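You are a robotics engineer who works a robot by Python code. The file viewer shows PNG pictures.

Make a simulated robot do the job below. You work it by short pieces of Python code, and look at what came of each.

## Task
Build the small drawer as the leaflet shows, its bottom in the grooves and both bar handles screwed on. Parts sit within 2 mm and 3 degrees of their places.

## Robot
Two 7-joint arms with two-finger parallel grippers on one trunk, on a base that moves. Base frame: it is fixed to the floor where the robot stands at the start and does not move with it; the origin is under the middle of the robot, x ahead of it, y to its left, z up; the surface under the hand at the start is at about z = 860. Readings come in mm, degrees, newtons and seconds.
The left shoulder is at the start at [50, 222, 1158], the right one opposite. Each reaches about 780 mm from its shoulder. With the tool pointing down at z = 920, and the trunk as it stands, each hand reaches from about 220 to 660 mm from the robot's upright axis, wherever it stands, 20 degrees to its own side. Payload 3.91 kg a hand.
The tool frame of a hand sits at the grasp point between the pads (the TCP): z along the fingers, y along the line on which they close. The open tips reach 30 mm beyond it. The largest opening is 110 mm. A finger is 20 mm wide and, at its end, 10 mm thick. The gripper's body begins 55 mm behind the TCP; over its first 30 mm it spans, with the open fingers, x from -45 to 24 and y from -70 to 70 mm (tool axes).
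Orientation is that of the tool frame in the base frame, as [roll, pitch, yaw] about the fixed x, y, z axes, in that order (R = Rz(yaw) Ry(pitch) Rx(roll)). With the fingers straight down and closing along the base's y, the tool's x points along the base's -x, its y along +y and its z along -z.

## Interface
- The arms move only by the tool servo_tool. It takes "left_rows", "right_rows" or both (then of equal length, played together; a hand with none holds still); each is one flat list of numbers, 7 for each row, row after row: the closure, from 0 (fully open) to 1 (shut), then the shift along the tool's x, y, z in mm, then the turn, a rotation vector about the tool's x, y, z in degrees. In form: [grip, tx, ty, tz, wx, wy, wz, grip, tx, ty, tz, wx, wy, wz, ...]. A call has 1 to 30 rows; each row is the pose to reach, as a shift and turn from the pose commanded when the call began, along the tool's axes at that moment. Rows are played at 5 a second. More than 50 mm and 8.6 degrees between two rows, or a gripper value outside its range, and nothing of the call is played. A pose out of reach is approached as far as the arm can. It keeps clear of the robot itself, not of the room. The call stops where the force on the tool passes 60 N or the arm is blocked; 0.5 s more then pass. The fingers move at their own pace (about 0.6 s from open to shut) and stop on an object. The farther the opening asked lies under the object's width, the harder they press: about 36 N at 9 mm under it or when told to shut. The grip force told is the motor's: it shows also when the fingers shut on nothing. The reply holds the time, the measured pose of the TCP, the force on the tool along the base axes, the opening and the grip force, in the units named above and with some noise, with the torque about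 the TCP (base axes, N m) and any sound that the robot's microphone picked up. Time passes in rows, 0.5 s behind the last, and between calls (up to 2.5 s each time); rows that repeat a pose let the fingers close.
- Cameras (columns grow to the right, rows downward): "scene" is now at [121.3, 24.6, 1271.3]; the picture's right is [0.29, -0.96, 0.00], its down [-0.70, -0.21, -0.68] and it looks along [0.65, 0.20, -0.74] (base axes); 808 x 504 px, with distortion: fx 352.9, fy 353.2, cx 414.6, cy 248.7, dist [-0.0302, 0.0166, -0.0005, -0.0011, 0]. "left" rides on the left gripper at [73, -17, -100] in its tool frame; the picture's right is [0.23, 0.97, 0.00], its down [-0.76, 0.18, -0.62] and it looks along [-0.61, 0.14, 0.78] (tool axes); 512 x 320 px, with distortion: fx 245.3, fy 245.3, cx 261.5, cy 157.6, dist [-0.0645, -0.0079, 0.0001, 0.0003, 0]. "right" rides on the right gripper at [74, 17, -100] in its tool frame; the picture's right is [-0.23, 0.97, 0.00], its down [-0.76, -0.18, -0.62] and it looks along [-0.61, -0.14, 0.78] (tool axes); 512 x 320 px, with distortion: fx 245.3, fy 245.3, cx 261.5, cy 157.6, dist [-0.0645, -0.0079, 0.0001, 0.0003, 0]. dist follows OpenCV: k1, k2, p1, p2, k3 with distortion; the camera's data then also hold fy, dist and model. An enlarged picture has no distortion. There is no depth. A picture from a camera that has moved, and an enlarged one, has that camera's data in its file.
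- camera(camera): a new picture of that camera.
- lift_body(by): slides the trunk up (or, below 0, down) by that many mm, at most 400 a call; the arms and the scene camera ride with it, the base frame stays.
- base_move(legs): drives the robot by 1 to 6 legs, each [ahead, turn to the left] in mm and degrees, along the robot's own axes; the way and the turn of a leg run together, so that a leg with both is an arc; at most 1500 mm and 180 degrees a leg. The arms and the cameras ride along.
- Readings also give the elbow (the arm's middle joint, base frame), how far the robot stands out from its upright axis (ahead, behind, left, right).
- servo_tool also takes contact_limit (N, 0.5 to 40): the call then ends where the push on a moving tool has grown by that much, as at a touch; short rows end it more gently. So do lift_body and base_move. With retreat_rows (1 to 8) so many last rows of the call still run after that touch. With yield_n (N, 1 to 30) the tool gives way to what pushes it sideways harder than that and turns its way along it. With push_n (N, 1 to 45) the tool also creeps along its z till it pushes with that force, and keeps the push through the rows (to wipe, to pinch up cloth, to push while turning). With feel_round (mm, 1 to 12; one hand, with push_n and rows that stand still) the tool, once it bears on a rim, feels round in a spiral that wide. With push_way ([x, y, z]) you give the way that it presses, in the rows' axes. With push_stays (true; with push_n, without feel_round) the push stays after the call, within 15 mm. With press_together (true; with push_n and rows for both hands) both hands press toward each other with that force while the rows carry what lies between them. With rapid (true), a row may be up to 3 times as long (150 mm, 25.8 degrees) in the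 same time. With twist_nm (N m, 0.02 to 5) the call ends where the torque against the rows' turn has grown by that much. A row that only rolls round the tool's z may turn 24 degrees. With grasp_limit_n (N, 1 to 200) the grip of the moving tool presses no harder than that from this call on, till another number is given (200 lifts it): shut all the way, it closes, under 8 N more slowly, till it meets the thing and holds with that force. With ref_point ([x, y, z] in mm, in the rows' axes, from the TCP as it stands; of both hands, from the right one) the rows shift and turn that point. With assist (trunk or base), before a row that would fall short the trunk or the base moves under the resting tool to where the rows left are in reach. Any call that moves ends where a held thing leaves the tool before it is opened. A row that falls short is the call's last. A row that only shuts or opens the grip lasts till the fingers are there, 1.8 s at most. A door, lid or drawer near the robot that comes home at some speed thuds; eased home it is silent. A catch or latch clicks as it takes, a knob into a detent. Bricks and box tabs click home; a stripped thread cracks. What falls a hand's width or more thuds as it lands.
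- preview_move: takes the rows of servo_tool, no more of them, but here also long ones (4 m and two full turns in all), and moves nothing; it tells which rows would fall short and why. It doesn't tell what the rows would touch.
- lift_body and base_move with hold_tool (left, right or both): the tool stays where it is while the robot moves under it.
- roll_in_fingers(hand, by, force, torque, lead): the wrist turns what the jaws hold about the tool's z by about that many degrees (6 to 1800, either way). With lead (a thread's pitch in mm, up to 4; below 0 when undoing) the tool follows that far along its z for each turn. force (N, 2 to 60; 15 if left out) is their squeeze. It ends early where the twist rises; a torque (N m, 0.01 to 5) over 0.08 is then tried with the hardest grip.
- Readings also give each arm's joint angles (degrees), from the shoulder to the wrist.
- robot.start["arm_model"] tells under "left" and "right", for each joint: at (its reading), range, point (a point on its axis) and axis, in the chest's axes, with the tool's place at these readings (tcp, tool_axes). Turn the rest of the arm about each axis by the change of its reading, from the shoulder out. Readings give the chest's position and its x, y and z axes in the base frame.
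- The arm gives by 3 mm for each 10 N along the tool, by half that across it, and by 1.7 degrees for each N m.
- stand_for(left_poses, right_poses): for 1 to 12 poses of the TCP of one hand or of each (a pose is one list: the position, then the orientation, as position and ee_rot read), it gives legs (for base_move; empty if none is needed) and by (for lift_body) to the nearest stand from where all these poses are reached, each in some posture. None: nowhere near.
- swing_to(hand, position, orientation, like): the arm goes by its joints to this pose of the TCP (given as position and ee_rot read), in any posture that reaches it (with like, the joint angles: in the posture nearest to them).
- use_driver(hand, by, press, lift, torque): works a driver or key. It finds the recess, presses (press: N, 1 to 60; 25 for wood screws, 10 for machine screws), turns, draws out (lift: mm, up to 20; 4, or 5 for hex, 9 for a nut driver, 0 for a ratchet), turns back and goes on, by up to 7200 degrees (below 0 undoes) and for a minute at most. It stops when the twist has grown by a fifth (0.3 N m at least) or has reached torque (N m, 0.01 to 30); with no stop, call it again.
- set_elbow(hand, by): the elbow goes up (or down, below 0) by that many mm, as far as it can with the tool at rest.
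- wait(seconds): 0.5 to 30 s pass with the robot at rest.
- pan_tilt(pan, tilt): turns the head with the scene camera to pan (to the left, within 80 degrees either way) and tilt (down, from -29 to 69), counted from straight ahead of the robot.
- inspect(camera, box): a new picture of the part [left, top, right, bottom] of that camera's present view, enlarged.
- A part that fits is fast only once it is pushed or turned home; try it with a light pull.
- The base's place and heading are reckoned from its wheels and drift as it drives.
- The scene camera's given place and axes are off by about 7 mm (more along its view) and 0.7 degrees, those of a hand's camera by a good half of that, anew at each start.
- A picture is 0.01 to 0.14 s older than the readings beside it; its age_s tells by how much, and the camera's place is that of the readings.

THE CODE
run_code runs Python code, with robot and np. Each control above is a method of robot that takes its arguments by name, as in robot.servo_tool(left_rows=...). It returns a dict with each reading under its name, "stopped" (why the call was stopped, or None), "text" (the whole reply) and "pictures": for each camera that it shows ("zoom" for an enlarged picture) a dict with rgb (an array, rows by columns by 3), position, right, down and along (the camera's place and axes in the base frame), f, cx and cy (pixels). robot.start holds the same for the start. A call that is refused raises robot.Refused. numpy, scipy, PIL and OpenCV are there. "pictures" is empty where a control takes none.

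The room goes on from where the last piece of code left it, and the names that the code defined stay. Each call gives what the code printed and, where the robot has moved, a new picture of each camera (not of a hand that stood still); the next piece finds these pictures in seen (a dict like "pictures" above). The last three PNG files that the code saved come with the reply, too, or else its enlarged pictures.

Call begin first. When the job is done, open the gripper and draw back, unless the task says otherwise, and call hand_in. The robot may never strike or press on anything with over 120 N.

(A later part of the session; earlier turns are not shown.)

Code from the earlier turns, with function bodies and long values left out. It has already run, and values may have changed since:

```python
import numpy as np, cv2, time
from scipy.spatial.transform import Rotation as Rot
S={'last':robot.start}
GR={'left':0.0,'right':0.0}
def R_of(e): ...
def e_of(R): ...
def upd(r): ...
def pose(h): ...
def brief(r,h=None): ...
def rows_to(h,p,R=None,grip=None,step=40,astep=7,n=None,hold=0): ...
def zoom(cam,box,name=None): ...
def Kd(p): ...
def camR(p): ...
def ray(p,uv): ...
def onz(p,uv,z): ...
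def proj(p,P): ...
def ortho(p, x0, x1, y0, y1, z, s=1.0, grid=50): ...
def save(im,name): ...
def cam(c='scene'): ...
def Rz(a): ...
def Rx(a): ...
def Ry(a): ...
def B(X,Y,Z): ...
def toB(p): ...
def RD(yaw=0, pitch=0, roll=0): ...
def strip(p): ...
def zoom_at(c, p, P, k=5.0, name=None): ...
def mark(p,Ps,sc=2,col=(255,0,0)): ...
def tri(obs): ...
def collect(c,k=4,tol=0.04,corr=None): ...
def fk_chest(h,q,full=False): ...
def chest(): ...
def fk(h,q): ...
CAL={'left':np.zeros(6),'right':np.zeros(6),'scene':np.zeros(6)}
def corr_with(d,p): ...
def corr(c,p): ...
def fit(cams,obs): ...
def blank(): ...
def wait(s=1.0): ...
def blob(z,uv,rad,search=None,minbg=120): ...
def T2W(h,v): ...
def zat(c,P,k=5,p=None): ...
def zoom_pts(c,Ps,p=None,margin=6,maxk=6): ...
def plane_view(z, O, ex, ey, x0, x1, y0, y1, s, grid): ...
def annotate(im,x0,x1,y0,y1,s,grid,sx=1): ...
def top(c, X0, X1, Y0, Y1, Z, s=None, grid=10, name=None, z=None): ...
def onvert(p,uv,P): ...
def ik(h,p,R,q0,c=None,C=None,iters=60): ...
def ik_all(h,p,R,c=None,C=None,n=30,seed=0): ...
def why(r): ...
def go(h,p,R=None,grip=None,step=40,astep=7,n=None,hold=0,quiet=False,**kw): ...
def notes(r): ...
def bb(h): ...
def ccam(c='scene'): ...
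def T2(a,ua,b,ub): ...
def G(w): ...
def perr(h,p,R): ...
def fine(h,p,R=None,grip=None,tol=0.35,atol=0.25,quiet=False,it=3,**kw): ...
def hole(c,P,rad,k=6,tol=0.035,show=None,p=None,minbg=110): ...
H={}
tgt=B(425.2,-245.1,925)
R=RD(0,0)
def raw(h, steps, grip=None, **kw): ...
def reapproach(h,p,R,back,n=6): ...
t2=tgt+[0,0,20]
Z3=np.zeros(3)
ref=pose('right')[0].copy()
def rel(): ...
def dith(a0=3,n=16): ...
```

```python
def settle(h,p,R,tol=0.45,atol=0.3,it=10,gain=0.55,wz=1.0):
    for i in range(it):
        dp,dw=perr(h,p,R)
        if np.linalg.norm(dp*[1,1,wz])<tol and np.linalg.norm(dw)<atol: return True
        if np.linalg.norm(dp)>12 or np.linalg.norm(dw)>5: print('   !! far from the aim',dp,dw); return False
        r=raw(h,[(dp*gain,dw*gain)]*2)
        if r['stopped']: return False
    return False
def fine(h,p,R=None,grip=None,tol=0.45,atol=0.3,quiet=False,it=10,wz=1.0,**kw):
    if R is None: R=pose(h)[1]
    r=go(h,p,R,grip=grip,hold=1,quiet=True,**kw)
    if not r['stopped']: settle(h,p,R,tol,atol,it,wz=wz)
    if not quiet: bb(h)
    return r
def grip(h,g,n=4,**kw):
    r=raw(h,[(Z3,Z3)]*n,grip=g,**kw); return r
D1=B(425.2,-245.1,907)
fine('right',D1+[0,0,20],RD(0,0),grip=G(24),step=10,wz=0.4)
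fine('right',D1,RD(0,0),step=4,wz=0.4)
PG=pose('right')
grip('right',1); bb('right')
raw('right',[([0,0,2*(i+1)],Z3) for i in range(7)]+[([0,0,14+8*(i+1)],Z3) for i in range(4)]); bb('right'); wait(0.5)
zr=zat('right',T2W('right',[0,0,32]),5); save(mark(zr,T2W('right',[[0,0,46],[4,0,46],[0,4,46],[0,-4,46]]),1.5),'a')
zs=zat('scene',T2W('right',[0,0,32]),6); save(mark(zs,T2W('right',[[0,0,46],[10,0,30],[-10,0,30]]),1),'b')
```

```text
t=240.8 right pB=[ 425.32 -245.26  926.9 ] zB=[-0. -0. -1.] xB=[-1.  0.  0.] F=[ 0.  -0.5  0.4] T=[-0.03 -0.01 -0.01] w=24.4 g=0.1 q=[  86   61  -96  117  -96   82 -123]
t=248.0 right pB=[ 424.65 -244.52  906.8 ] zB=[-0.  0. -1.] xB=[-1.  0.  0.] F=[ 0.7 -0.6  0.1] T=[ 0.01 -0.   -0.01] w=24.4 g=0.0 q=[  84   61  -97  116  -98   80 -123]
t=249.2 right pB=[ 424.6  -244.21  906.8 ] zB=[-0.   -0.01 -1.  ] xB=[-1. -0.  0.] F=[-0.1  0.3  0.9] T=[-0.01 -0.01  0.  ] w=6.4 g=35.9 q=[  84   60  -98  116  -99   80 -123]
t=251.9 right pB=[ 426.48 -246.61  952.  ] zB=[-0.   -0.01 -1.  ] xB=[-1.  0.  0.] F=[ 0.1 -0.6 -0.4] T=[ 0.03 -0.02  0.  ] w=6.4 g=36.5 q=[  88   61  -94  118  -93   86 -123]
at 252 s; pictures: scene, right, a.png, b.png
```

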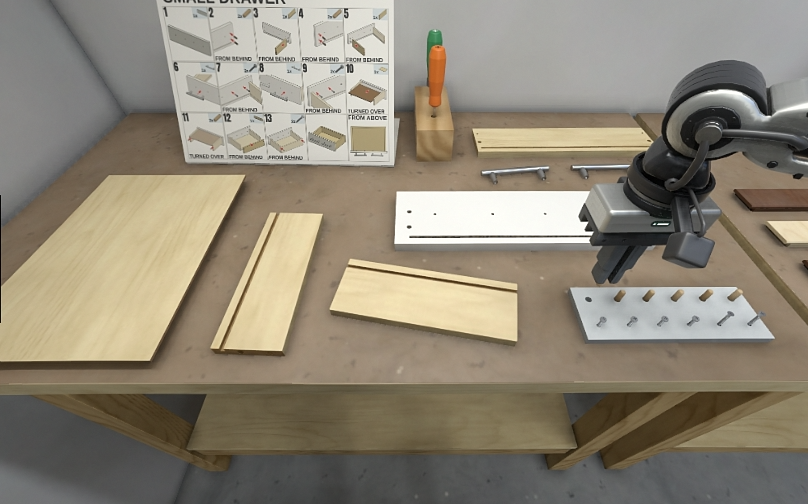

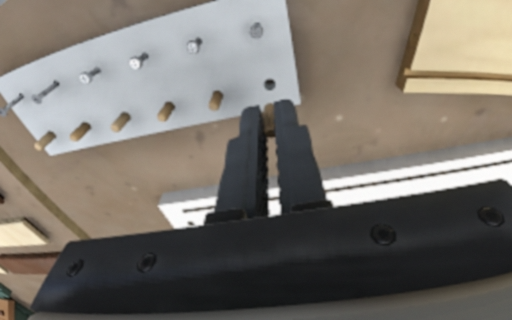

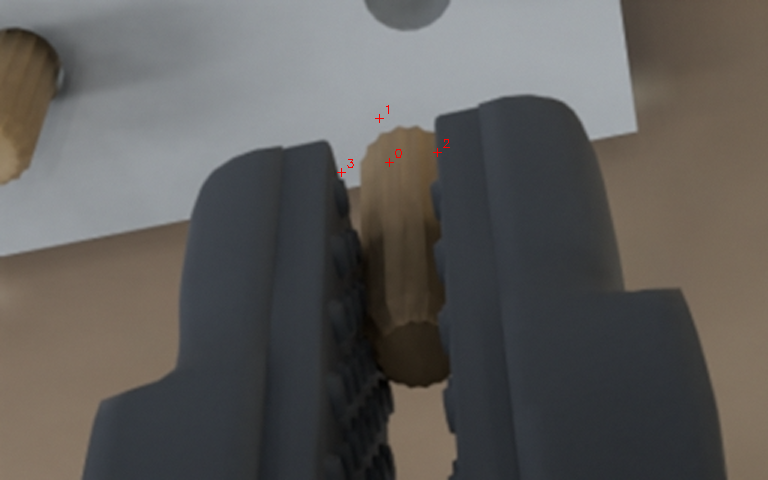

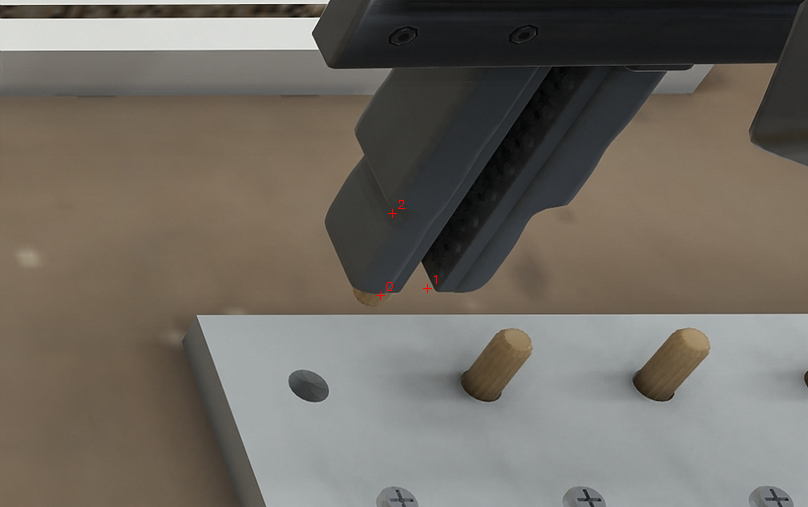

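```python
def W2T(h,P):
    p,R=pose(h); return (np.array(P)-p)@R
def on_tool_z(h,z,uv,zz):
    p,R=pose(h); o=(z['position']-p)@R; v=ray(z,uv)[0]@R
    return o+v*(zz-o[2])/v[2]
print('tip',on_tool_z('right',zr,(405/1.5,165/1.5),46),'top',on_tool_z('right',zr,(414/1.5,353/1.5),18),'gap',on_tool_z('right',zr,(382/1.5,129/1.5),30))
fine('right',H[7]+[0,0,46+22],RD(0,0),step=30,wz=0.3); wait(0.5)
Hh=hole('right',H[7],4,k=5,show='a'); print(toB(Hh), W2T('right',Hh))
```

```text
tip [-0.56  1.24 46.  ] top [-0.74  1.32 18.  ] gap [10.58  1.58 30.  ]
t=259.8 right pB=[ 561.97 -365.04  946.1 ] zB=[ 0.  0. -1.] xB=[-1.  0.  0.] F=[-0.4  0.4 -0.8] T=[0.03 0.   0.05] w=6.4 g=35.8 q=[  87   53  -91   74  -91   85 -159]
[ 560.51 -364.03  876.2 ] [ 1.34  0.89 69.8 ]
at 260 s; pictures: scene, right, a.png
```

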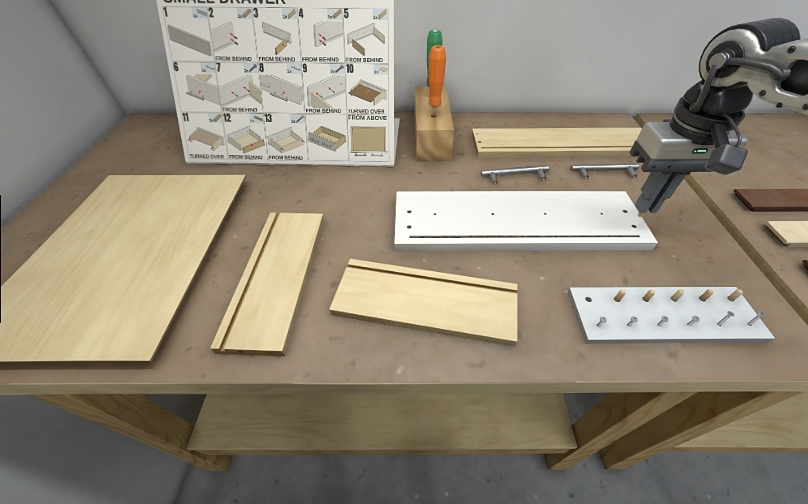

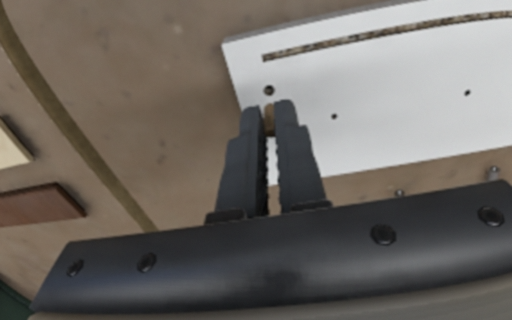

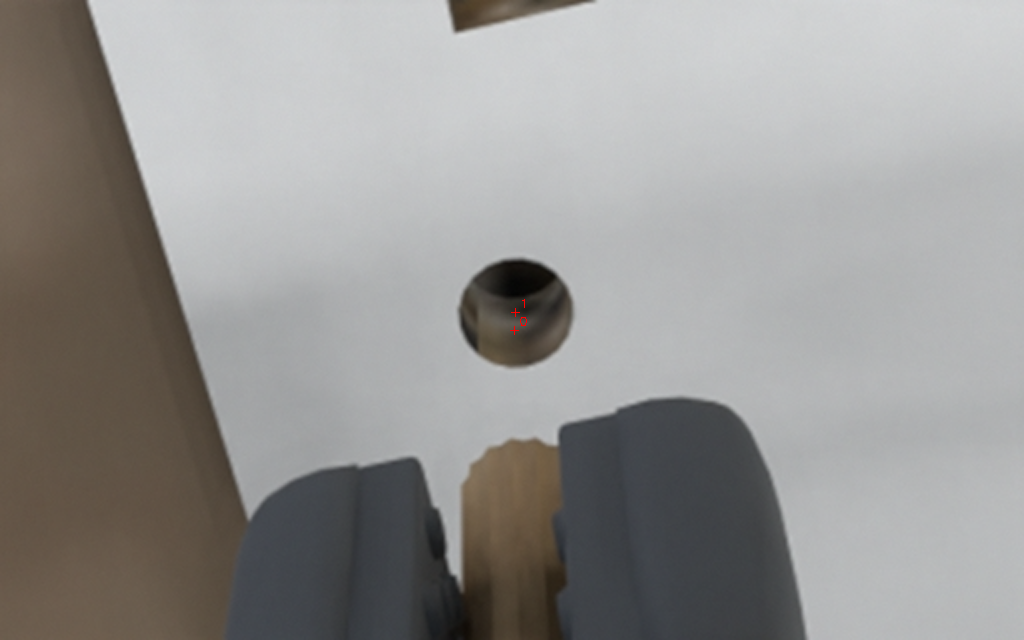

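```python
p=cam('right'); pp,RR=pose('right')
print('nominal in tool',(p['position']-pp)@RR, RR.T@camR(p))
print('corr',(corr('right',p)['position']-pp)@RR)
ims=[]
for k in (3,4,5,6):
    z=zat('right',T2W('right',[0,0,32]),k); print(k,z['f'],z['cx'],z['cy'],z['rgb'].shape)
    im=plane_view(z,T2W('right',[0,0,30]),RR[:,1],RR[:,0],-15,15,-15,20,8,5); ims.append(annotate(im,-15,15,-15,20,8,5))
z=ccam('right'); im=plane_view(z,T2W('right',[0,0,30]),RR[:,1],RR[:,0],-15,15,-15,20,8,5); ims.append(annotate(im,-15,15,-15,20,8,5))
save(np.hstack(ims),'a')
```

```text
nominal in tool [ 74.27  17.8  -98.24] [[-0.23 -0.76 -0.61]
 [ 0.97 -0.18 -0.14]
 [ 0.   -0.63  0.78]]
corr [ 67.66  12.35 -88.65]
3 725.9 233.1 273.6 (320, 512, 3)
4 969.3 225.5 310.6 (320, 512, 3)
5 1213.7 218.2 347.7 (320, 512, 3)
6 1468.7 213.6 389.3 (320, 512, 3)
at 260 s; pictures: a.png
```

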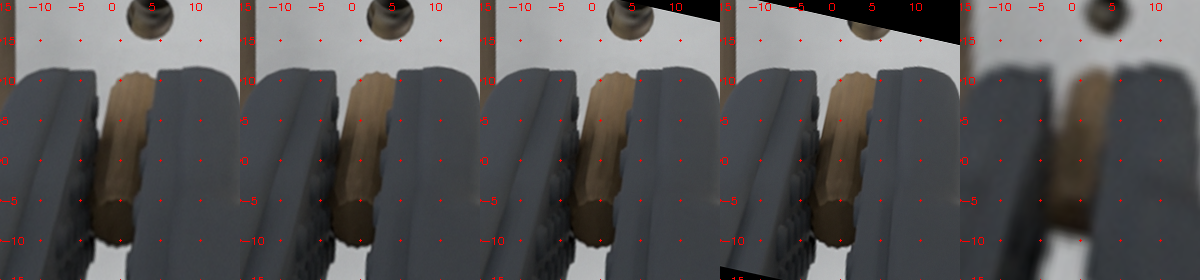

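```python
r=robot.camera(camera='right'); print(r.keys(), r['text'])
def chk():
    p=cam('right'); pp,RR=pose('right'); a=fk('right',S['st']['right_joint angles'])
    print(toB(pp),'cam in tool',(p['position']-pp)@RR, 'cam in fk',(p['position']-a[0])@a[1], Rot.from_matrix(RR.T@camR(p)).as_rotvec(degrees=True))
chk(); wait(1); chk()
for dz in (5,5,-5,-5):
    r=raw('right',[([0,0,dz],Z3)]*2); p=r['pictures'].get('right')
    pp,RR=pose('right')
    if p is not None: print('own pic',(p['position']-pp)@RR)
    chk(); wait(1); chk()
```

```text
dict_keys(['stopped', 'text', 'taken', 'pictures']) taken
[ 561.97 -365.04  946.  ] cam in tool [ 74.27  17.8  -98.24] cam in fk [ 72.71  17.11 -99.41] [-27.41 -34.82  98.69]
[ 562.01 -364.84  946.  ] cam in tool [ 74.29  17.7  -98.24] cam in fk [ 72.69  17.21 -99.41] [-27.42 -34.82  98.67]
[ 561.74 -364.68  950.4 ] cam in tool [ 72.94  16.97 -99.37] cam in fk [ 72.57  16.8  -99.66] [-27.38 -34.64  98.71]
[ 561.72 -364.78  950.3 ] cam in tool [ 73.11  16.97 -99.24] cam in fk [ 72.67  16.7  -99.59] [-27.44 -34.7   98.69]
[ 561.72 -364.78  954.9 ] cam in tool [ 73.37  17.73 -99.04] cam in fk [ 72.39  17.61 -98.96] [-27.49 -34.76  98.67]
[ 561.68 -364.98  955.  ] cam in tool [ 73.45  17.85 -99.04] cam in fk [ 72.52  17.54 -99.01] [-27.51 -34.8   98.67]
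[ 560.   -366.28  951.6 ] cam in tool [ 72.86  17.23 -99.54] cam in fk [  73.47   16.66 -100.71] [-27.51 -34.72  98.68]
[ 559.9  -366.26  951.7 ] cam in tool [ 72.84  17.32 -99.54] cam in fk [  73.58   16.69 -100.73] [-27.49 -34.74  98.67]
[ 561.17 -366.    945.1 ] cam in tool [ 73.54  15.83 -99.64] cam in fk [ 73.05  15.25 -99.78] [-27.38 -34.77  98.72]
[ 561.19 -365.9   945.2 ] cam in tool [ 73.64  15.85 -99.64] cam in fk [ 73.16  15.28 -99.84] [-27.41 -34.78  98.71]
at 267 s; pictures: scene
```

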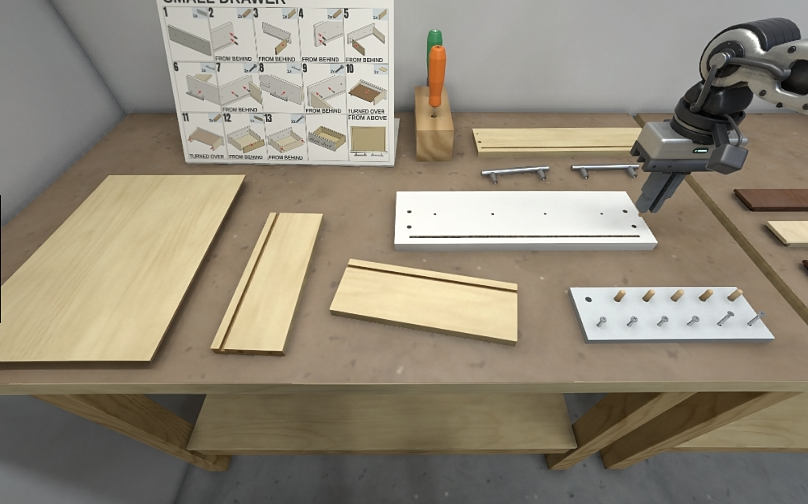

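```python
MS={'left':[],'right':[]}
def samp(h):
    p=cam(h); pp,RR=pose(h); MS[h].append(((p['position']-pp)@RR, RR.T@camR(p))); return p
c0=None
for v in [(0,0,5),(0,0,-5),(0,0,5),(0,0,-5),(1,0,0),(1,0,0),(-1,0,0),(-1,0,0),(0,1,0),(0,1,0),(0,-1,0),(0,-1,0),(0,0,1),(0,0,-1),(0.3,0,0),(0,0.3,0)]:
    raw('right',[(B(*v),Z3)]*3); p=samp('right')
    if c0 is None: c0=p['position'].copy(); t0=pose('right')[0]
    print(v,'cam',toB(p['position']-c0),'tcp',toB(pose('right')[0]-t0),'hole',toB(hole('right',H[7],4,k=5))[:2])
print(np.mean([m[0] for m in MS['right']],0),np.std([m[0] for m in MS['right']],0)); blank()
```

```text
(0, 0, 5) cam [0. 0. 0.] tcp [0. 0. 0.] hole [ 560.47 -364.55]
(0, 0, -5) cam [-0.07  1.24 -4.6 ] tcp [-1.06 -0.2  -5.2 ] hole [ 560.83 -363.75]
(0, 0, 5) cam [-1.14  0.94 -0.3 ] tcp [-0.21 -0.57 -1.1 ] hole [ 559.38 -364.  ]
(0, 0, -5) cam [-0.64  1.45 -5.8 ] tcp [-0.25 -0.77 -6.5 ] hole [ 559.81 -363.28]
(1, 0, 0) cam [-0.3   0.57 -4.  ] tcp [ 0.63 -0.43 -5.6 ] hole [ 559.63 -364.59]
(1, 0, 0) cam [ 1.35  0.65 -3.2 ] tcp [ 1.79 -0.76 -4.6 ] hole [ 560.36 -364.32]
(-1, 0, 0) cam [ 1.19  0.38 -3.5 ] tcp [ 0.94 -0.39 -5.8 ] hole [ 561.17 -364.7 ]
(-1, 0, 0) cam [-0.58  1.23 -4.1 ] tcp [ 0.65 -0.33 -5.4 ] hole [ 560.05 -364.39]
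(0, 1, 0) cam [-0.12  3.59 -4.4 ] tcp [-0.3   0.57 -5.7 ] hole [ 560.06 -363.33]
(0, 1, 0) cam [ 1.14  2.73 -4.2 ] tcp [-0.74  2.49 -5.6 ] hole [ 561.8  -365.12]
(0, -1, 0) cam [ 0.24  3.32 -4.1 ] tcp [ 0.23  1.69 -4.7 ] hole [ 560.83 -363.54]
(0, -1, 0) cam [ 0.64  1.2  -3.3 ] tcp [-1.18  0.23 -5.1 ] hole [ 561.12 -364.95]
(0, 0, 1) cam [ 0.64  1.2  -3.3 ] tcp [-1.18  0.23 -5.2 ] hole [ 561.13 -364.94]
(0, 0, -1) cam [ 0.15  1.3  -3.3 ] tcp [-1.1 -0.4 -5.5] hole [ 561.17 -364.94]
(0.3, 0, 0) cam [-1.22  1.56 -4.6 ] tcp [-1.08 -0.3  -5.6 ] hole [ 559.34 -364.92]
(0, 0.3, 0) cam [-1.13  1.54 -4.6 ] tcp [-1.08 -0.3  -5.5 ] hole [ 559.43 -364.94]
[ 73.33  16.9  -99.69] [0.97 0.7  0.6 ]
at 279 s; pictures: scene
```

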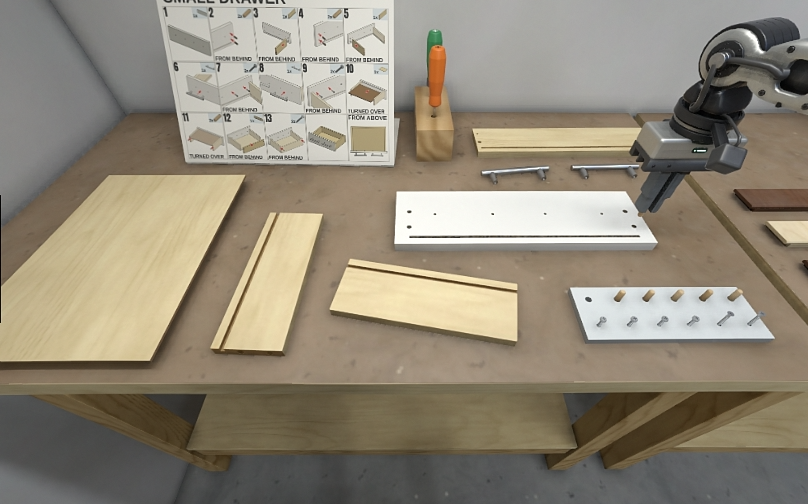

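```python
for i in range(10):
    raw('left',[([0,0,3*(-1)**i],Z3)]); samp('left')
NOM={}
for h,nom in (('left',[73,-17,-100]),('right',[74,17,-100])):
    t=np.mean([m[0] for m in MS[h]],0); Rm=Rot.from_matrix([m[1] for m in MS[h]]).mean().as_matrix()
    t=np.clip(t,np.array(nom)-0.5,np.array(nom)+0.5); NOM[h]=(t,Rm); print(h,t,np.mean([m[0] for m in MS[h]],0))
MNT={h:(NOM[h][0]+NOM[h][1]@CAL[h][:3], NOM[h][1]@Rot.from_rotvec(CAL[h][3:],degrees=True).as_matrix()) for h in NOM}
EST={}
def upd(r):
    for k,v in r.items():
        if k not in ('pictures',): S['st'][k]=v
    S['last']=r
    if 'left_position' in r: EST.clear()
    return r
def pose(h):
    if h not in EST:
        st=S['st']; p1=np.array(st[h+'_position'],float); R1=R_of(st[h+'_ee_rot'])
        c=cam(h); R2=camR(c)@NOM[h][1].T; R=Rot.from_matrix([R1,R2]).mean().as_matrix()
        p2=c['position']-R@NOM[h][0]
        EST[h]=((p1+p2)/2,R)
    return EST[h][0].copy(),EST[h][1].copy()
def corr(c,p):
    if c=='scene': return corr_with(CAL[c],p)
    pp,R=pose(c); q=dict(p); R2=R@MNT[c][1]
    q['position']=pp+R@MNT[c][0]; q['right'],q['down'],q['along']=R2[:,0],R2[:,1],R2[:,2]
    return q
def tview(h,zt,x0=-15,x1=20,y0=-15,y1=15,s=12,k=5,grid=5,z=None):
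    # view on the tool plane z=zt : right=+y tool, up=+x tool
    pp,RR=pose(h); z=z or zat(h,T2W(h,[(x0+x1)/2,(y0+y1)/2,zt]),k)
    return annotate(plane_view(z,T2W(h,[0,0,zt]),RR[:,1],RR[:,0],y0,y1,x0,x1,s,grid),y0,y1,x0,x1,s,grid)
grip('left',1)
save(np.hstack([tview('right',30),tview('right',46),tview('left',30)]),'a')
Hh=hole('right',H[7],4,k=5); print(W2T('right',Hh))
```

```text
left [ 73.5  -16.75 -99.7 ] [ 74.49 -16.75 -99.7 ]
right [ 73.5   16.9  -99.69] [ 73.33  16.9  -99.69]
[ 1.16  0.1  68.97]
at 286 s; pictures: scene, left, a.png
```

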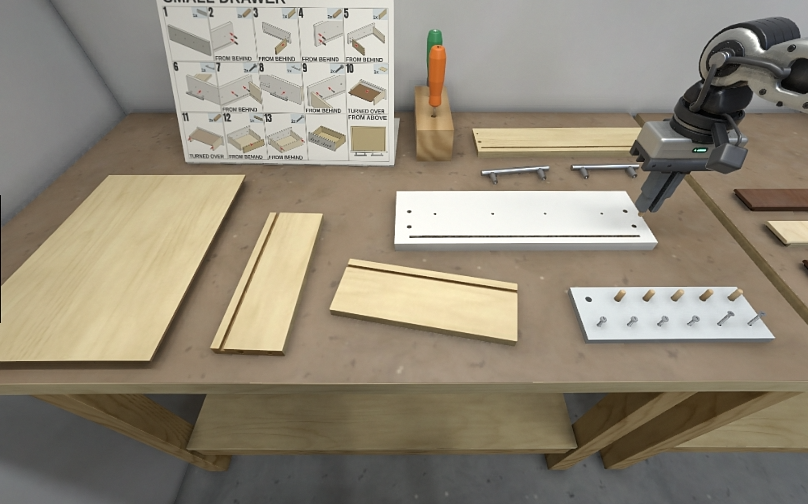

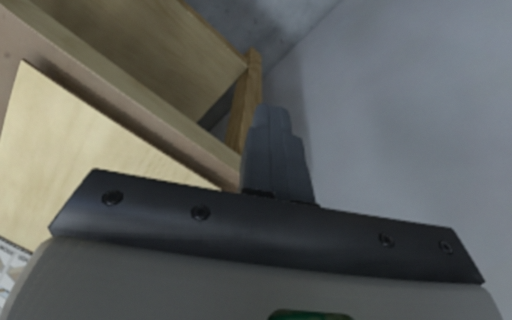

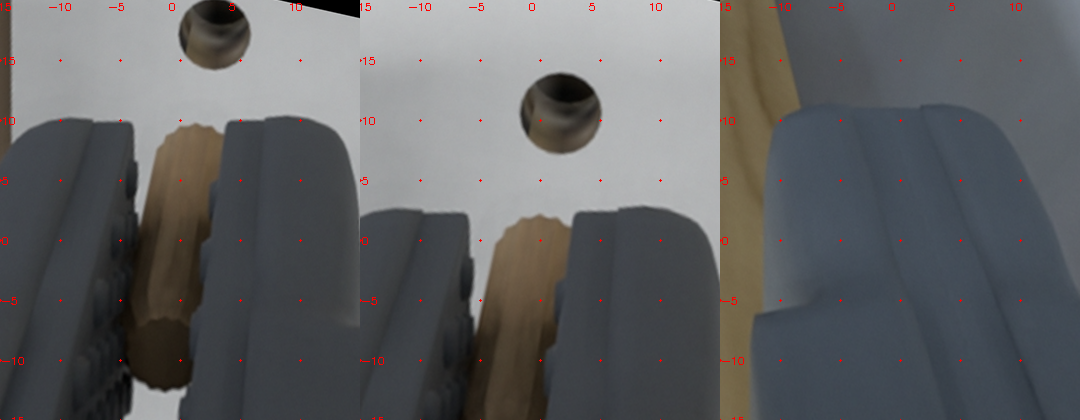

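```python
MNT['left']=(MNT['left'][0]+np.array([-1,0.5,0]),MNT['left'][1])
def tmove(h,d,w=(0,0,0),n=None,hold=1,step=8,grip=None,**kw):
    # shift/turn in tool axes from the commanded pose
    d=np.array(d,float); w=np.array(w,float); g=GR[h] if grip is None else grip; GR[h]=g
    n=n or int(max(1,np.ceil(np.linalg.norm(d)/step),np.ceil(np.linalg.norm(w)/7)))
    rows=[]
    for i in list(range(1,n+1))+[n]*hold: rows+=[g,*(d*i/n),*(w*i/n)]
    r=upd(robot.servo_tool(**{h+'_rows':[float(x) for x in rows]},**kw)); notes(r); return r
tmove('right',[2.2,0.3,12],step=4)
Hh=hole('right',H[7],4,k=5,show='a'); print(None if Hh is None else W2T('right',Hh))
bb('right')
r=tmove('right',[0,0,20],step=1.5,hold=0,contact_limit=6); bb('right')
save(tview('right',pose('right')[0][2]-876),'a')
```

```text
None
t=286.7 right pB=[ 559.04 -364.59  933.08] zB=[-0.  0. -1.] xB=[-1.  0.  0.] F=[-0.3 -0.4  0.8] T=[ 0.05  0.   -0.03] w=6.4 g=35.7 q=[  86   53  -93   74  -91   84 -159]
   ! stopped in row 13 (right hand): the force on the tool changed by as much as was asked; the commanded pose now lies on the row's line, as far along as the tool got
t=289.9 right pB=[ 559.24 -364.88  919.93] zB=[-0.  0. -1.] xB=[-1.  0.  0.] F=[ 0.8 -0.2  0.3] T=[-0.01  0.    0.02] w=6.4 g=35.8 q=[  84   53  -93   74  -91   82 -159]
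at 290 s; pictures: scene, right, a.png
```

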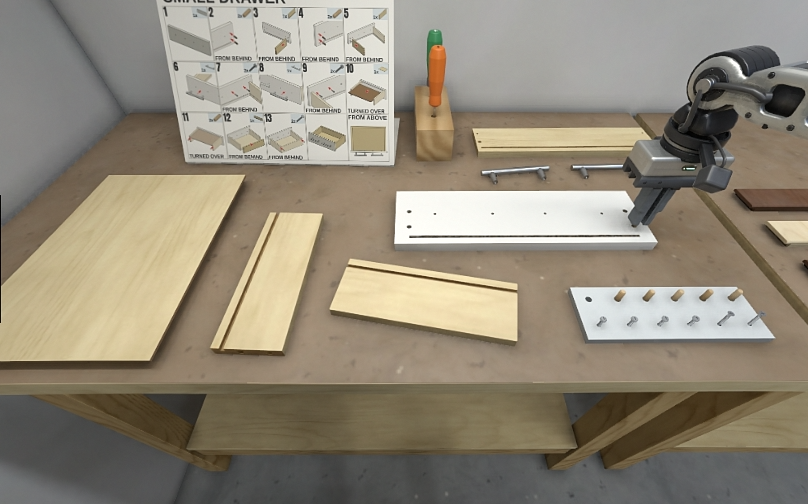

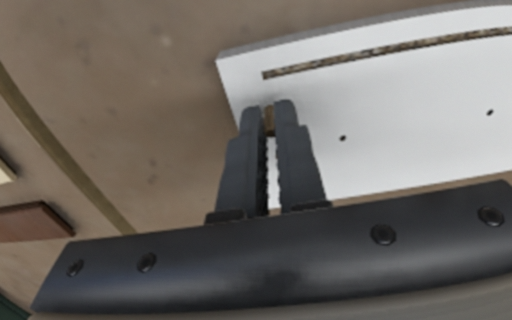

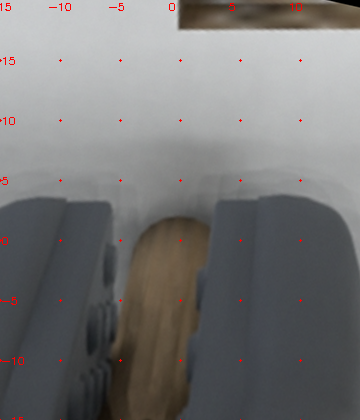

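```python
r=raw('right',[(Z3,Z3)]*10,push_n=30); bb('right'); print(r['text'][-300:])
save(np.hstack([tview('right',pose('right')[0][2]-876),tview('right',18)]),'a')
```

```text
t=292.1 right pB=[ 560.76 -364.67  907.3 ] zB=[ 0.01  0.   -1.  ] xB=[-1.    0.   -0.01] F=[-4.5 -3.  30.2] T=[-0.04  0.17  0.01] w=6.4 g=36.1 q=[  83   52  -93   72  -92   80 -160]
l's z of: [330.0, -10.0]
trunk travel left (down, up): [-412.0, 70.0]
robot x, y, heading: [40.9, 8.7, 11.2]
stands out: [564.0, 293.0, 541.0, 504.0]
chest position: [37.2, 9.4, 1170.6]
chest axes: [[0.9812, 0.193, 0.003], [-0.193, 0.9812, -0.0016], [-0.0033, 0.001, 1.0]]
head pan, tilt: [0.0, 48.0]
at 292 s; pictures: scene, right, a.png
```

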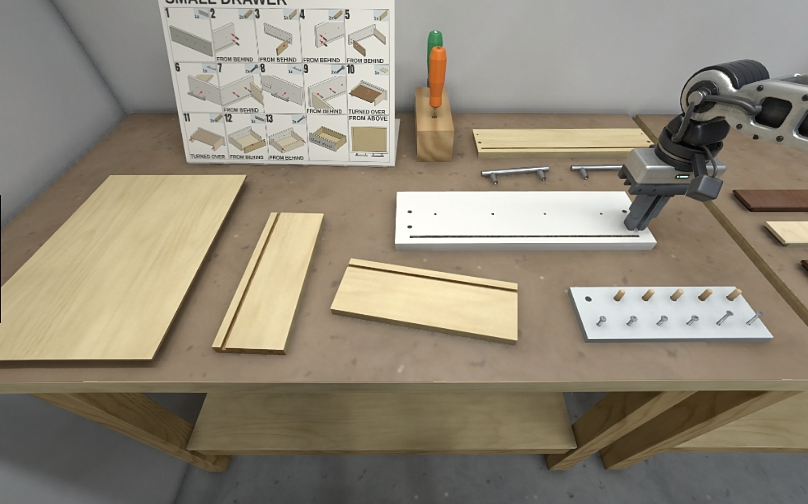

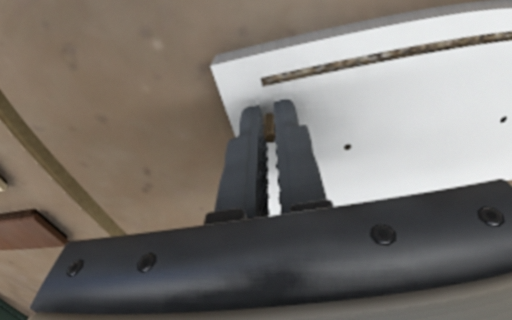

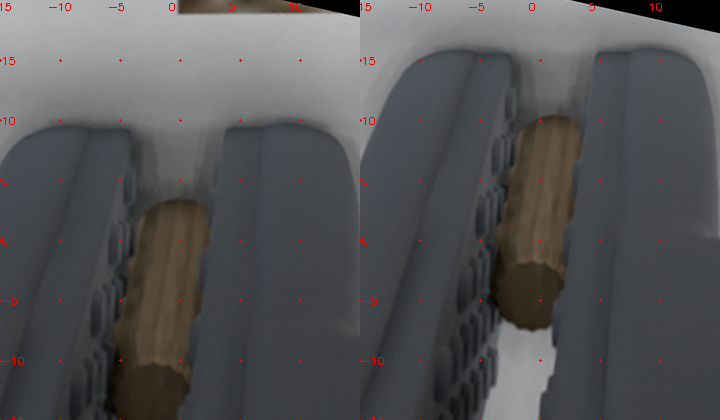

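```python
def touch(h,maxd=20,lim=4,step=1.2,d=(0,0,1)):
    d=np.array(d,float); return tmove(h,d*maxd,step=max(step,maxd/29),hold=0,contact_limit=lim)
tmove('right',[0,0,-9],step=3); grip('right',G(24)); bb('right')
tmove('right',[0,0,-26],step=6); grip('right',1); bb('right')
save(top('right',545,610,-385,-345,876,s=8,grid=5),'a')
touch('right'); bb('right')
r=raw('right',[(Z3,Z3)]*12,push_n=40); bb('right')
tmove('right',[0,0,-18],step=4); bb('right')
touch('right'); bb('right')
tmove('right',[0,0,-25],step=6)
```

```text
t=294.5 right pB=[ 561.83 -364.36  907.34] zB=[ 0.01  0.   -1.  ] xB=[-1.    0.   -0.01] F=[1.7 0.7 1.7] T=[0.03 0.03 0.02] w=24.3 g=0.0 q=[  83   53  -93   73  -92   80 -159]
t=297.7 right pB=[ 558.02 -364.21  924.22] zB=[ 0. -0. -1.] xB=[-1.  0. -0.] F=[ 0.3 -1.2  0.4] T=[-0.06 -0.02 -0.03] w=4.7 g=36.5 q=[  85   53  -92   74  -92   83 -158]
   ! stopped in row 4 (right hand): the force on the tool changed by as much as was asked; the commanded pose now lies on the row's line, as far along as the tool got
t=298.9 right pB=[ 558.07 -363.9   924.27] zB=[ 0.  0. -1.] xB=[-1.  0. -0.] F=[ 0.3 -0.4  0.5] T=[-0.03 -0.04 -0.01] w=4.6 g=35.4 q=[  85   53  -92   74  -91   83 -158]
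t=301.6 right pB=[ 557.89 -362.33  923.94] zB=[ 0.01 -0.   -1.  ] xB=[-1.   -0.   -0.01] F=[-8.3 -3.8 39.3] T=[-0.15  0.25 -0.05] w=4.7 g=36.3 q=[  84   53  -92   74  -92   82 -159]
t=302.9 right pB=[ 558.49 -362.21  923.8 ] zB=[ 0.01 -0.   -1.  ] xB=[-1.   -0.01 -0.01] F=[-1.6 -1.2  6.8] T=[-0.01 -0.13 -0.05] w=4.7 g=35.7 q=[  84   53  -92   75  -92   82 -159]
   ! stopped in row 3 (right hand): the force on the tool changed by as much as was asked; the commanded pose now lies on the row's line, as far along as the tool got
t=304.0 right pB=[ 558.83 -361.96  923.79] zB=[ 0. -0. -1.] xB=[-1. -0. -0.] F=[ 0.1 -0.1  2.7] T=[-0.01 -0.1   0.04] w=4.6 g=36.1 q=[  84   53  -92   74  -92   83 -159]
at 305 s; pictures: scene, right, a.png
```

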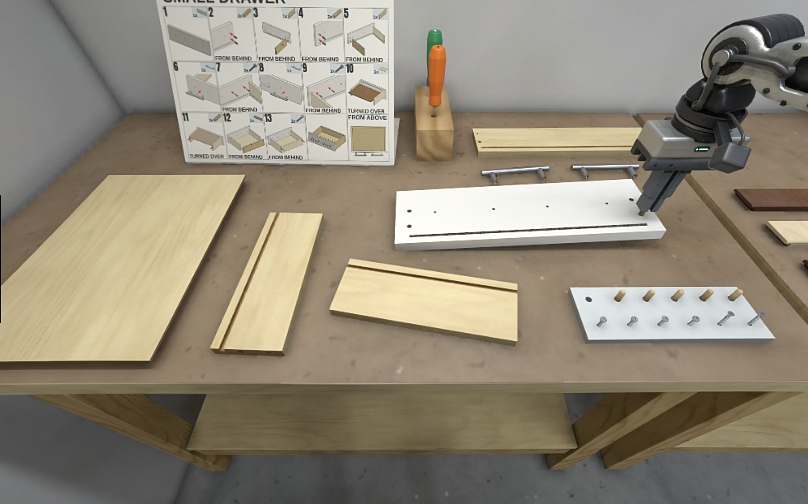

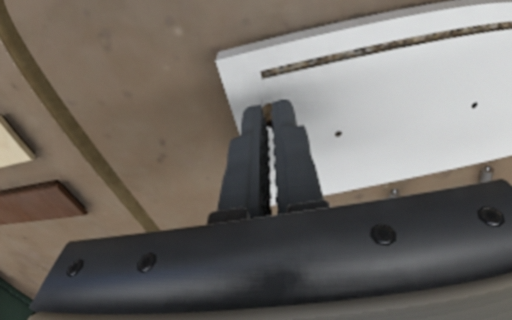

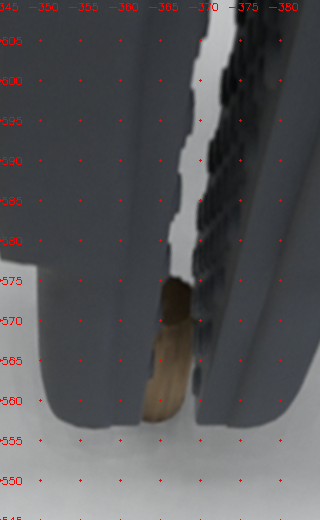

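```python
bb('right')
r=touch('right',maxd=28,lim=5,step=1.0); bb('right')
grip('right',G(24)); bb('right')
go('right',pose('right')[0]+[0,0,30],RD(0,0),step=8,hold=1)
save(top('right',545,610,-385,-345,876,s=8,grid=5),'a')
```

```text
t=305.3 right pB=[ 559.14 -362.5   948.45] zB=[ 0.  0. -1.] xB=[-1. -0. -0.] F=[-0.   0.8 -3.2] T=[ 0.04 -0.08  0.01] w=4.6 g=35.7 q=[  87   54  -91   75  -91   86 -159]
   ! stopped in row 28 (right hand): the force on the tool changed by as much as was asked; the commanded pose now lies on the row's line, as far along as the tool got
t=311.4 right pB=[ 559.21 -362.89  924.01] zB=[ 0.  0. -1.] xB=[-1. -0. -0.] F=[-0.1 -0.4 -2.5] T=[-0.   -0.01  0.02] w=4.2 g=35.9 q=[  84   53  -91   74  -92   83 -159]
t=312.6 right pB=[ 559.21 -362.89  923.9 ] zB=[ 0.  0. -1.] xB=[-1. -0. -0.] F=[-0.   0.5  0.1] T=[-0.04  0.02 -0.02] w=24.3 g=0.1 q=[  84   53  -91   74  -92   83 -159]
t=313.7 right pB=[ 558.09 -362.42  955.11] zB=[ 0.  0. -1.] xB=[-1. -0. -0.] F=[-0.   0.4 -0.2] T=[0.02 0.04 0.04] w=24.3 g=0.1 q=[  87   54  -90   75  -91   87 -159]
at 314 s; pictures: scene, right, a.png
```

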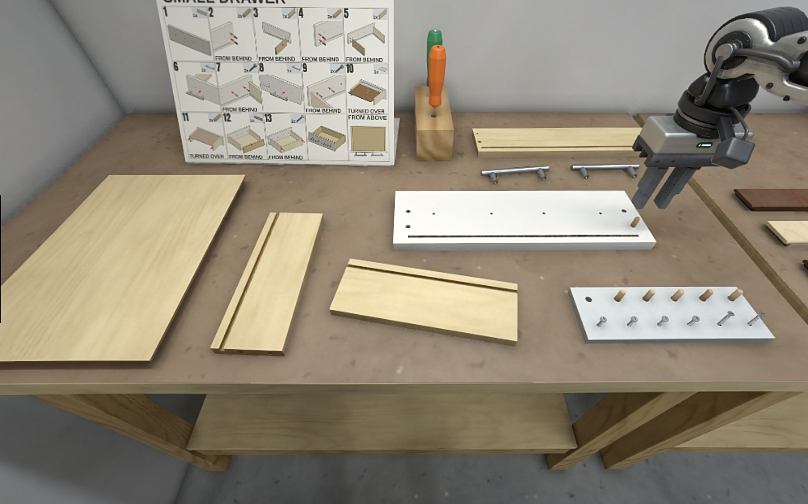

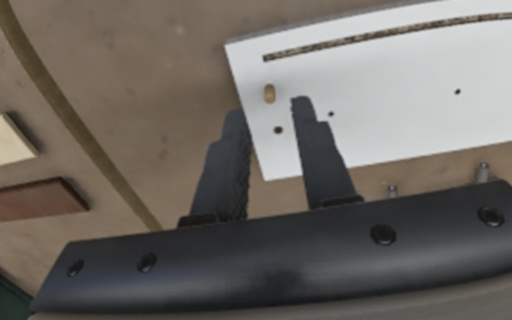

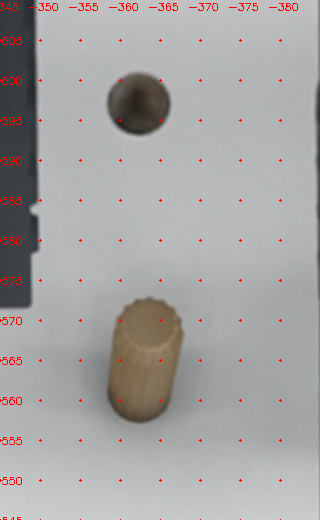

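```python
def force(h): return np.array(S['st'][h+'_force'],float)
def unload(h,thr=3.0,it=6):
    for i in range(it):
        F=force(h)
        if np.linalg.norm(F)<thr: return
        raw(h,[(F*0.16,Z3),(F*0.32,Z3),(F*0.32,Z3),(F*0.32,Z3)])
def goto(h,p,R,grip=None,quiet=True,step=35,**kw):
    r=go(h,p,R,grip=grip,hold=1,quiet=True,step=step,**kw)
    if not r['stopped']:
        dp,dw=perr(h,p,R)
        if np.linalg.norm(dp)>12 or np.linalg.norm(dw)>5: print('   !! far from the aim',toB(dp),dw)
        elif np.linalg.norm(dp)>1.3 or np.linalg.norm(dw)>0.35: raw(h,[(dp*0.7,dw*0.8)]*2)
    if not quiet: bb(h)
    return r
def woodmask(im):
    f=im.astype(float); return ((f[...,0]-f[...,2])/(f.sum(-1)/3+5)>0.28)&(f[...,0]>50)
def tplane(h,zt,x0,x1,y0,y1,s=12,k=5,z=None):
    pp,RR=pose(h); z=z or zat(h,T2W(h,[(x0+x1)/2,(y0+y1)/2,zt]),k)
    return plane_view(z,T2W(h,[0,0,zt]),RR[:,1],RR[:,0],y0,y1,x0,x1,s,5)
def dowel_in_tray(h):
    zt=pose(h)[0][2]-871; im=tplane(h,zt,-8,12,-9,9); m=woodmask(im)
    rows=np.where(m.sum(1)>12)[0]; r0=rows.min(); 
    cols=np.where(m[r0+25:r0+45].any(0))[0]
    x=12-r0/12-3.9; y=-9+(cols.min()+cols.max()+1)/2/12
    return np.array([x,y]),annotate(im,-9,9,-8,12,12,5)
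def dowel_in_hand(h):
    im=tplane(h,46,-8,10,-8,8); m=woodmask(im)[:,72:120]
    r0=np.where(m.sum(1)>6)[0].min()
    return np.array([10-r0/12-3.4,-0.1]),annotate(im,-8,8,-8,10,12,5)
def hs(ims):
    Hh=max(i.shape[0] for i in ims); return np.hstack([np.pad(i,((0,Hh-i.shape[0]),(0,4),(0,0))) for i in ims])
def pick_dowel(k,h='right'):
    P=B(425.1-0.27*k,-245.1-40*k,0)+TRAYOFF
    goto(h,P+[0,0,945],RD(0,0),grip=G(24))
    d,im=dowel_in_tray(h); print('dowel at',d)
    assert np.abs(d).max()<5
    z=pose(h)[0][2]
    tmove(h,[d[0],d[1],z-925],step=8); z=pose(h)[0][2]
    tmove(h,[0,0,z-907.5],step=4)
    grip(h,1); bb(h)
    raw(h,[([0,0,2*(i+1)],Z3) for i in range(7)]+[([0,0,14+8*(i+1)],Z3) for i in range(5)])
    return im
TRAYOFF=np.zeros(3)
im1=pick_dowel(1)
H[6]=B(597,-362.4,876)
goto('right',H[6]+[0,0,75],RD(0,0))
dh,im2=dowel_in_hand('right'); Hh=hole('right',H[6],4,k=5); print(dh,W2T('right',Hh))
save(hs([im1,im2,tview('right',75)]),'a')
```

```text
dowel at [-0.32  0.58]
t=319.4 right pB=[ 426.34 -285.2   906.5 ] zB=[-0. -0. -1.] xB=[-1.  0.  0.] F=[0.3 0.6 0.5] T=[-0.02  0.01  0.02] w=6.3 g=35.9 q=[  82   67  -94  115  -98   81 -130]
[ 6.6 -0.1] [ 0.32 -0.53 74.05]
at 325 s; pictures: scene, right, a.png
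```

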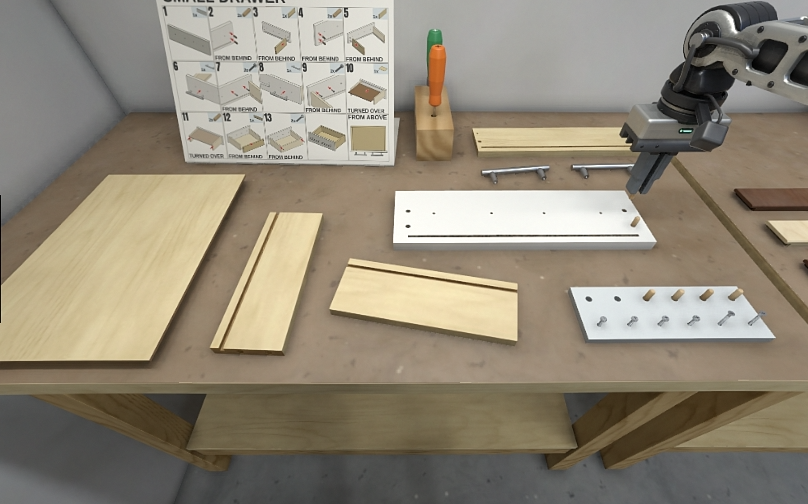

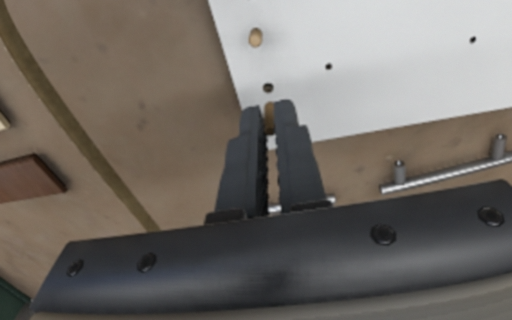

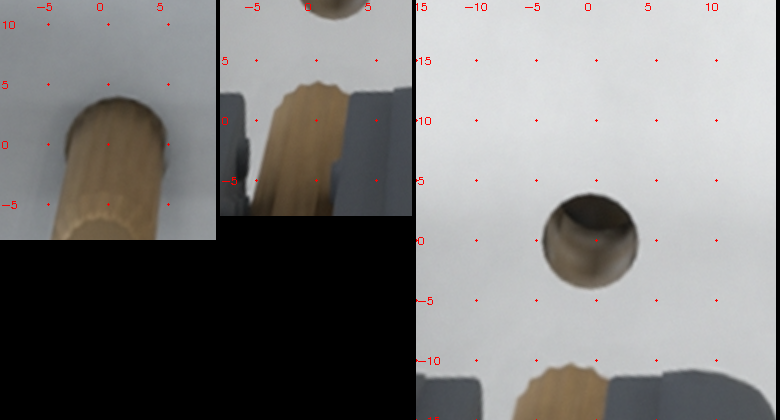

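```python
def dowel_in_hand(h):
    im=tplane(h,46,-8,6,-8,8); m=woodmask(im)[:,72:120]
    r0=np.where(m.sum(1)>6)[0].min()
    return np.array([6-r0/12-3.4,-0.1]),annotate(im,-8,8,-8,6,12,5)
def insert_dowel(h,P):
    dh,im=dowel_in_hand(h); Hh=hole(h,P,4,k=5); t=W2T(h,Hh); print('in hand',dh,'hole',t)
    assert np.abs(t[:2]-dh).max()<5
    tmove(h,[t[0]-dh[0],t[1]-dh[1],t[2]-54],step=5)
    touch(h,maxd=16,lim=6,step=1.0); bb(h)
    r=raw(h,[(Z3,Z3)]*6,push_n=18); bb(h)
    return Hh
def seat_dowel(h,P):
    unload(h); grip(h,G(24))
    goto(h,P+[0,0,62],RD(0,0),step=8); grip(h,1); assert S['st'][h+'_gripper_width']<2
    touch(h,maxd=22); z0=pose(h)[0][2]
    raw(h,[(Z3,Z3)]*10,push_n=38); bb(h); unload(h)
    tmove(h,[0,0,-6],step=3); touch(h,maxd=12); z1=pose(h)[0][2]
    print('proud before',z0-30-876,'after',z1-30-876)
    goto(h,P+[0,0,85],RD(0,0),step=10)
H[6]=insert_dowel('right',H[6])
```

```text
in hand [-0.4 -0.1] hole [ 0.32 -0.53 74.05]
   ! stopped in row 15 (right hand): the force on the tool changed by as much as was asked; the commanded pose now lies on the row's line, as far along as the tool got
t=329.4 right pB=[ 598.26 -363.94  919.11] zB=[-0. -0. -1.] xB=[-1.  0.  0.] F=[1.3 0.3 0.3] T=[-0.02 -0.01 -0.02] w=6.3 g=36.2 q=[  84   45  -92   59  -91   83 -165]
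t=330.8 right pB=[ 598.04 -364.    913.63] zB=[ 0. -0. -1.] xB=[-1.  0. -0.] F=[-3.6 -1.2 16. ] T=[-0.07  0.08  0.06] w=6.3 g=36.0 q=[  83   44  -92   58  -91   82 -165]
at 331 s; pictures: scene, right, 752_zoom.png, 754_zoom.png
```

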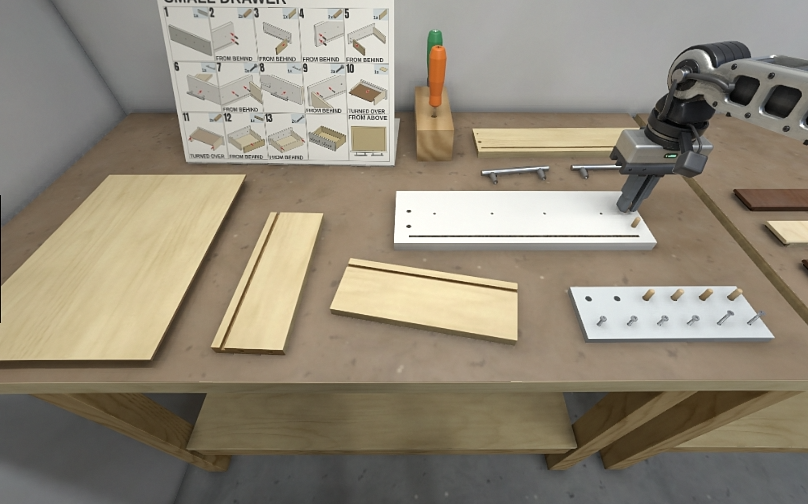

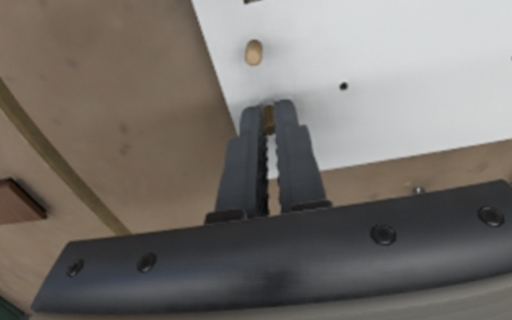

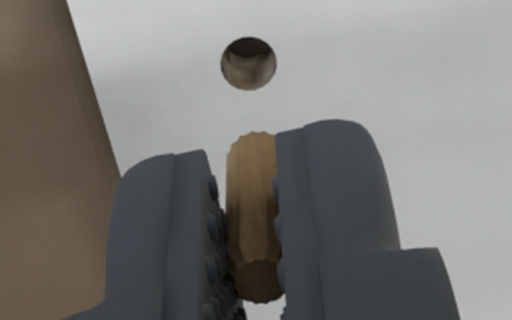

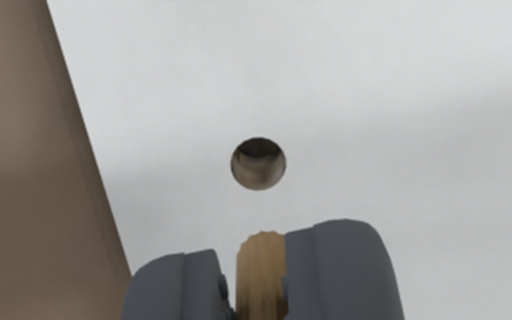

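```python
seat_dowel('right',H[6])
H[7]=H[6]+B(-36,0.2,0)
goto('right',H[7]+[0,0,85],RD(0,0))
seat_dowel('right',H[7])
grip('right',G(40))
save(top('right',545,620,-385,-345,876,s=7,grid=5),'a')
```

```text
! stopped in row 10 (right hand): the force on the tool changed by as much as was asked; the commanded pose now lies on the row's line, as far along as the tool got
t=341.5 right pB=[ 597.87 -361.    925.81] zB=[ 0. -0. -1.] xB=[-1.    0.01 -0.  ] F=[-6.3 -1.5 38.5] T=[-0.07  0.29 -0.05] w=0.0 g=26.3 q=[  84   44  -91   58  -91   84 -165]
   ! stopped in row 8 (right hand): the force on the tool changed by as much as was asked; the commanded pose now lies on the row's line, as far along as the tool got
proud before 23.5211643432458 after 19.74488792579382
   ! stopped in row 15 (right hand): the force on the tool changed by as much as was asked; the commanded pose now lies on the row's line, as far along as the tool got
t=360.7 right pB=[ 561.66 -361.65  925.9 ] zB=[ 0.01 -0.   -1.  ] xB=[-1.    0.01 -0.01] F=[-5.4 -2.2 36.9] T=[-0.13  0.28  0.02] w=0.0 g=27.8 q=[  83   52  -90   73  -93   83 -159]
   ! stopped in row 7 (right hand): the force on the tool changed by as much as was asked; the commanded pose now lies on the row's line, as far along as the tool got
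proud before 20.329153949438933 after 20.24495106194877
at 369 s; pictures: scene, right, a.png
```

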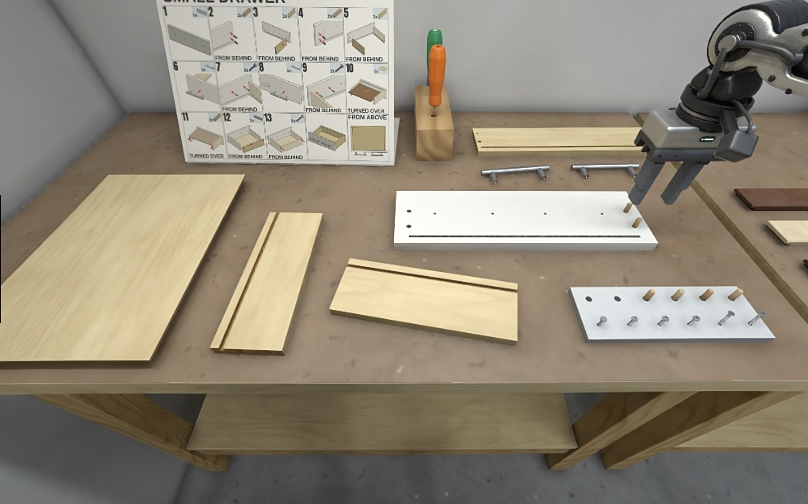

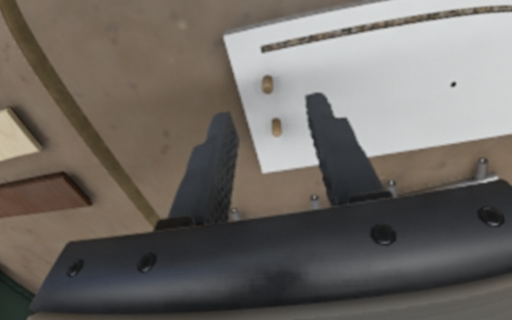

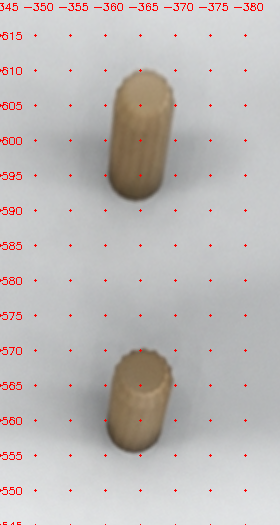

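```python
goto('right',B(560,-280,925),RD(0,0),grip=1)
for i in range(2):
    touch('right',maxd=24); print('front top',pose('right')[0][2]-30); tmove('right',[0,0,-6],step=3)
goto('right',B(560,-280,960),RD(0,0))
goto('right',B(488,-300,915),RD(0,0))
for i in range(2):
    touch('right',maxd=29); print('table',pose('right')[0][2]-30); tmove('right',[0,0,-6],step=3)
goto('right',B(488,-300,970),RD(0,0))
goto('right',B(440,-200,985),RD(40,20),grip=0)
zz=zat('right',B(420,-150,868),3); save(cv2.resize(zz['rgb'],None,fx=1.5,fy=1.5),'a')
save(top('scene',340,510,-170,120,875,s=3.5,grid=10),'b')
```

```text
! stopped in row 18 (right hand): the force on the tool changed by as much as was asked; the commanded pose now lies on the row's line, as far along as the tool got
front top 877.6037963815086
   ! stopped in row 8 (right hand): the force on the tool changed by as much as was asked; the commanded pose now lies on the row's line, as far along as the tool got
front top 877.2523445254267
   ! stopped in row 24 (right hand): the force on the tool changed by as much as was asked; the commanded pose now lies on the row's line, as far along as the tool got
table 859.8616890960509
   ! stopped in row 8 (right hand): the force on the tool changed by as much as was asked; the commanded pose now lies on the row's line, as far along as the tool got
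table 859.689437321181
at 395 s; pictures: scene, right, a.png, b.png
```

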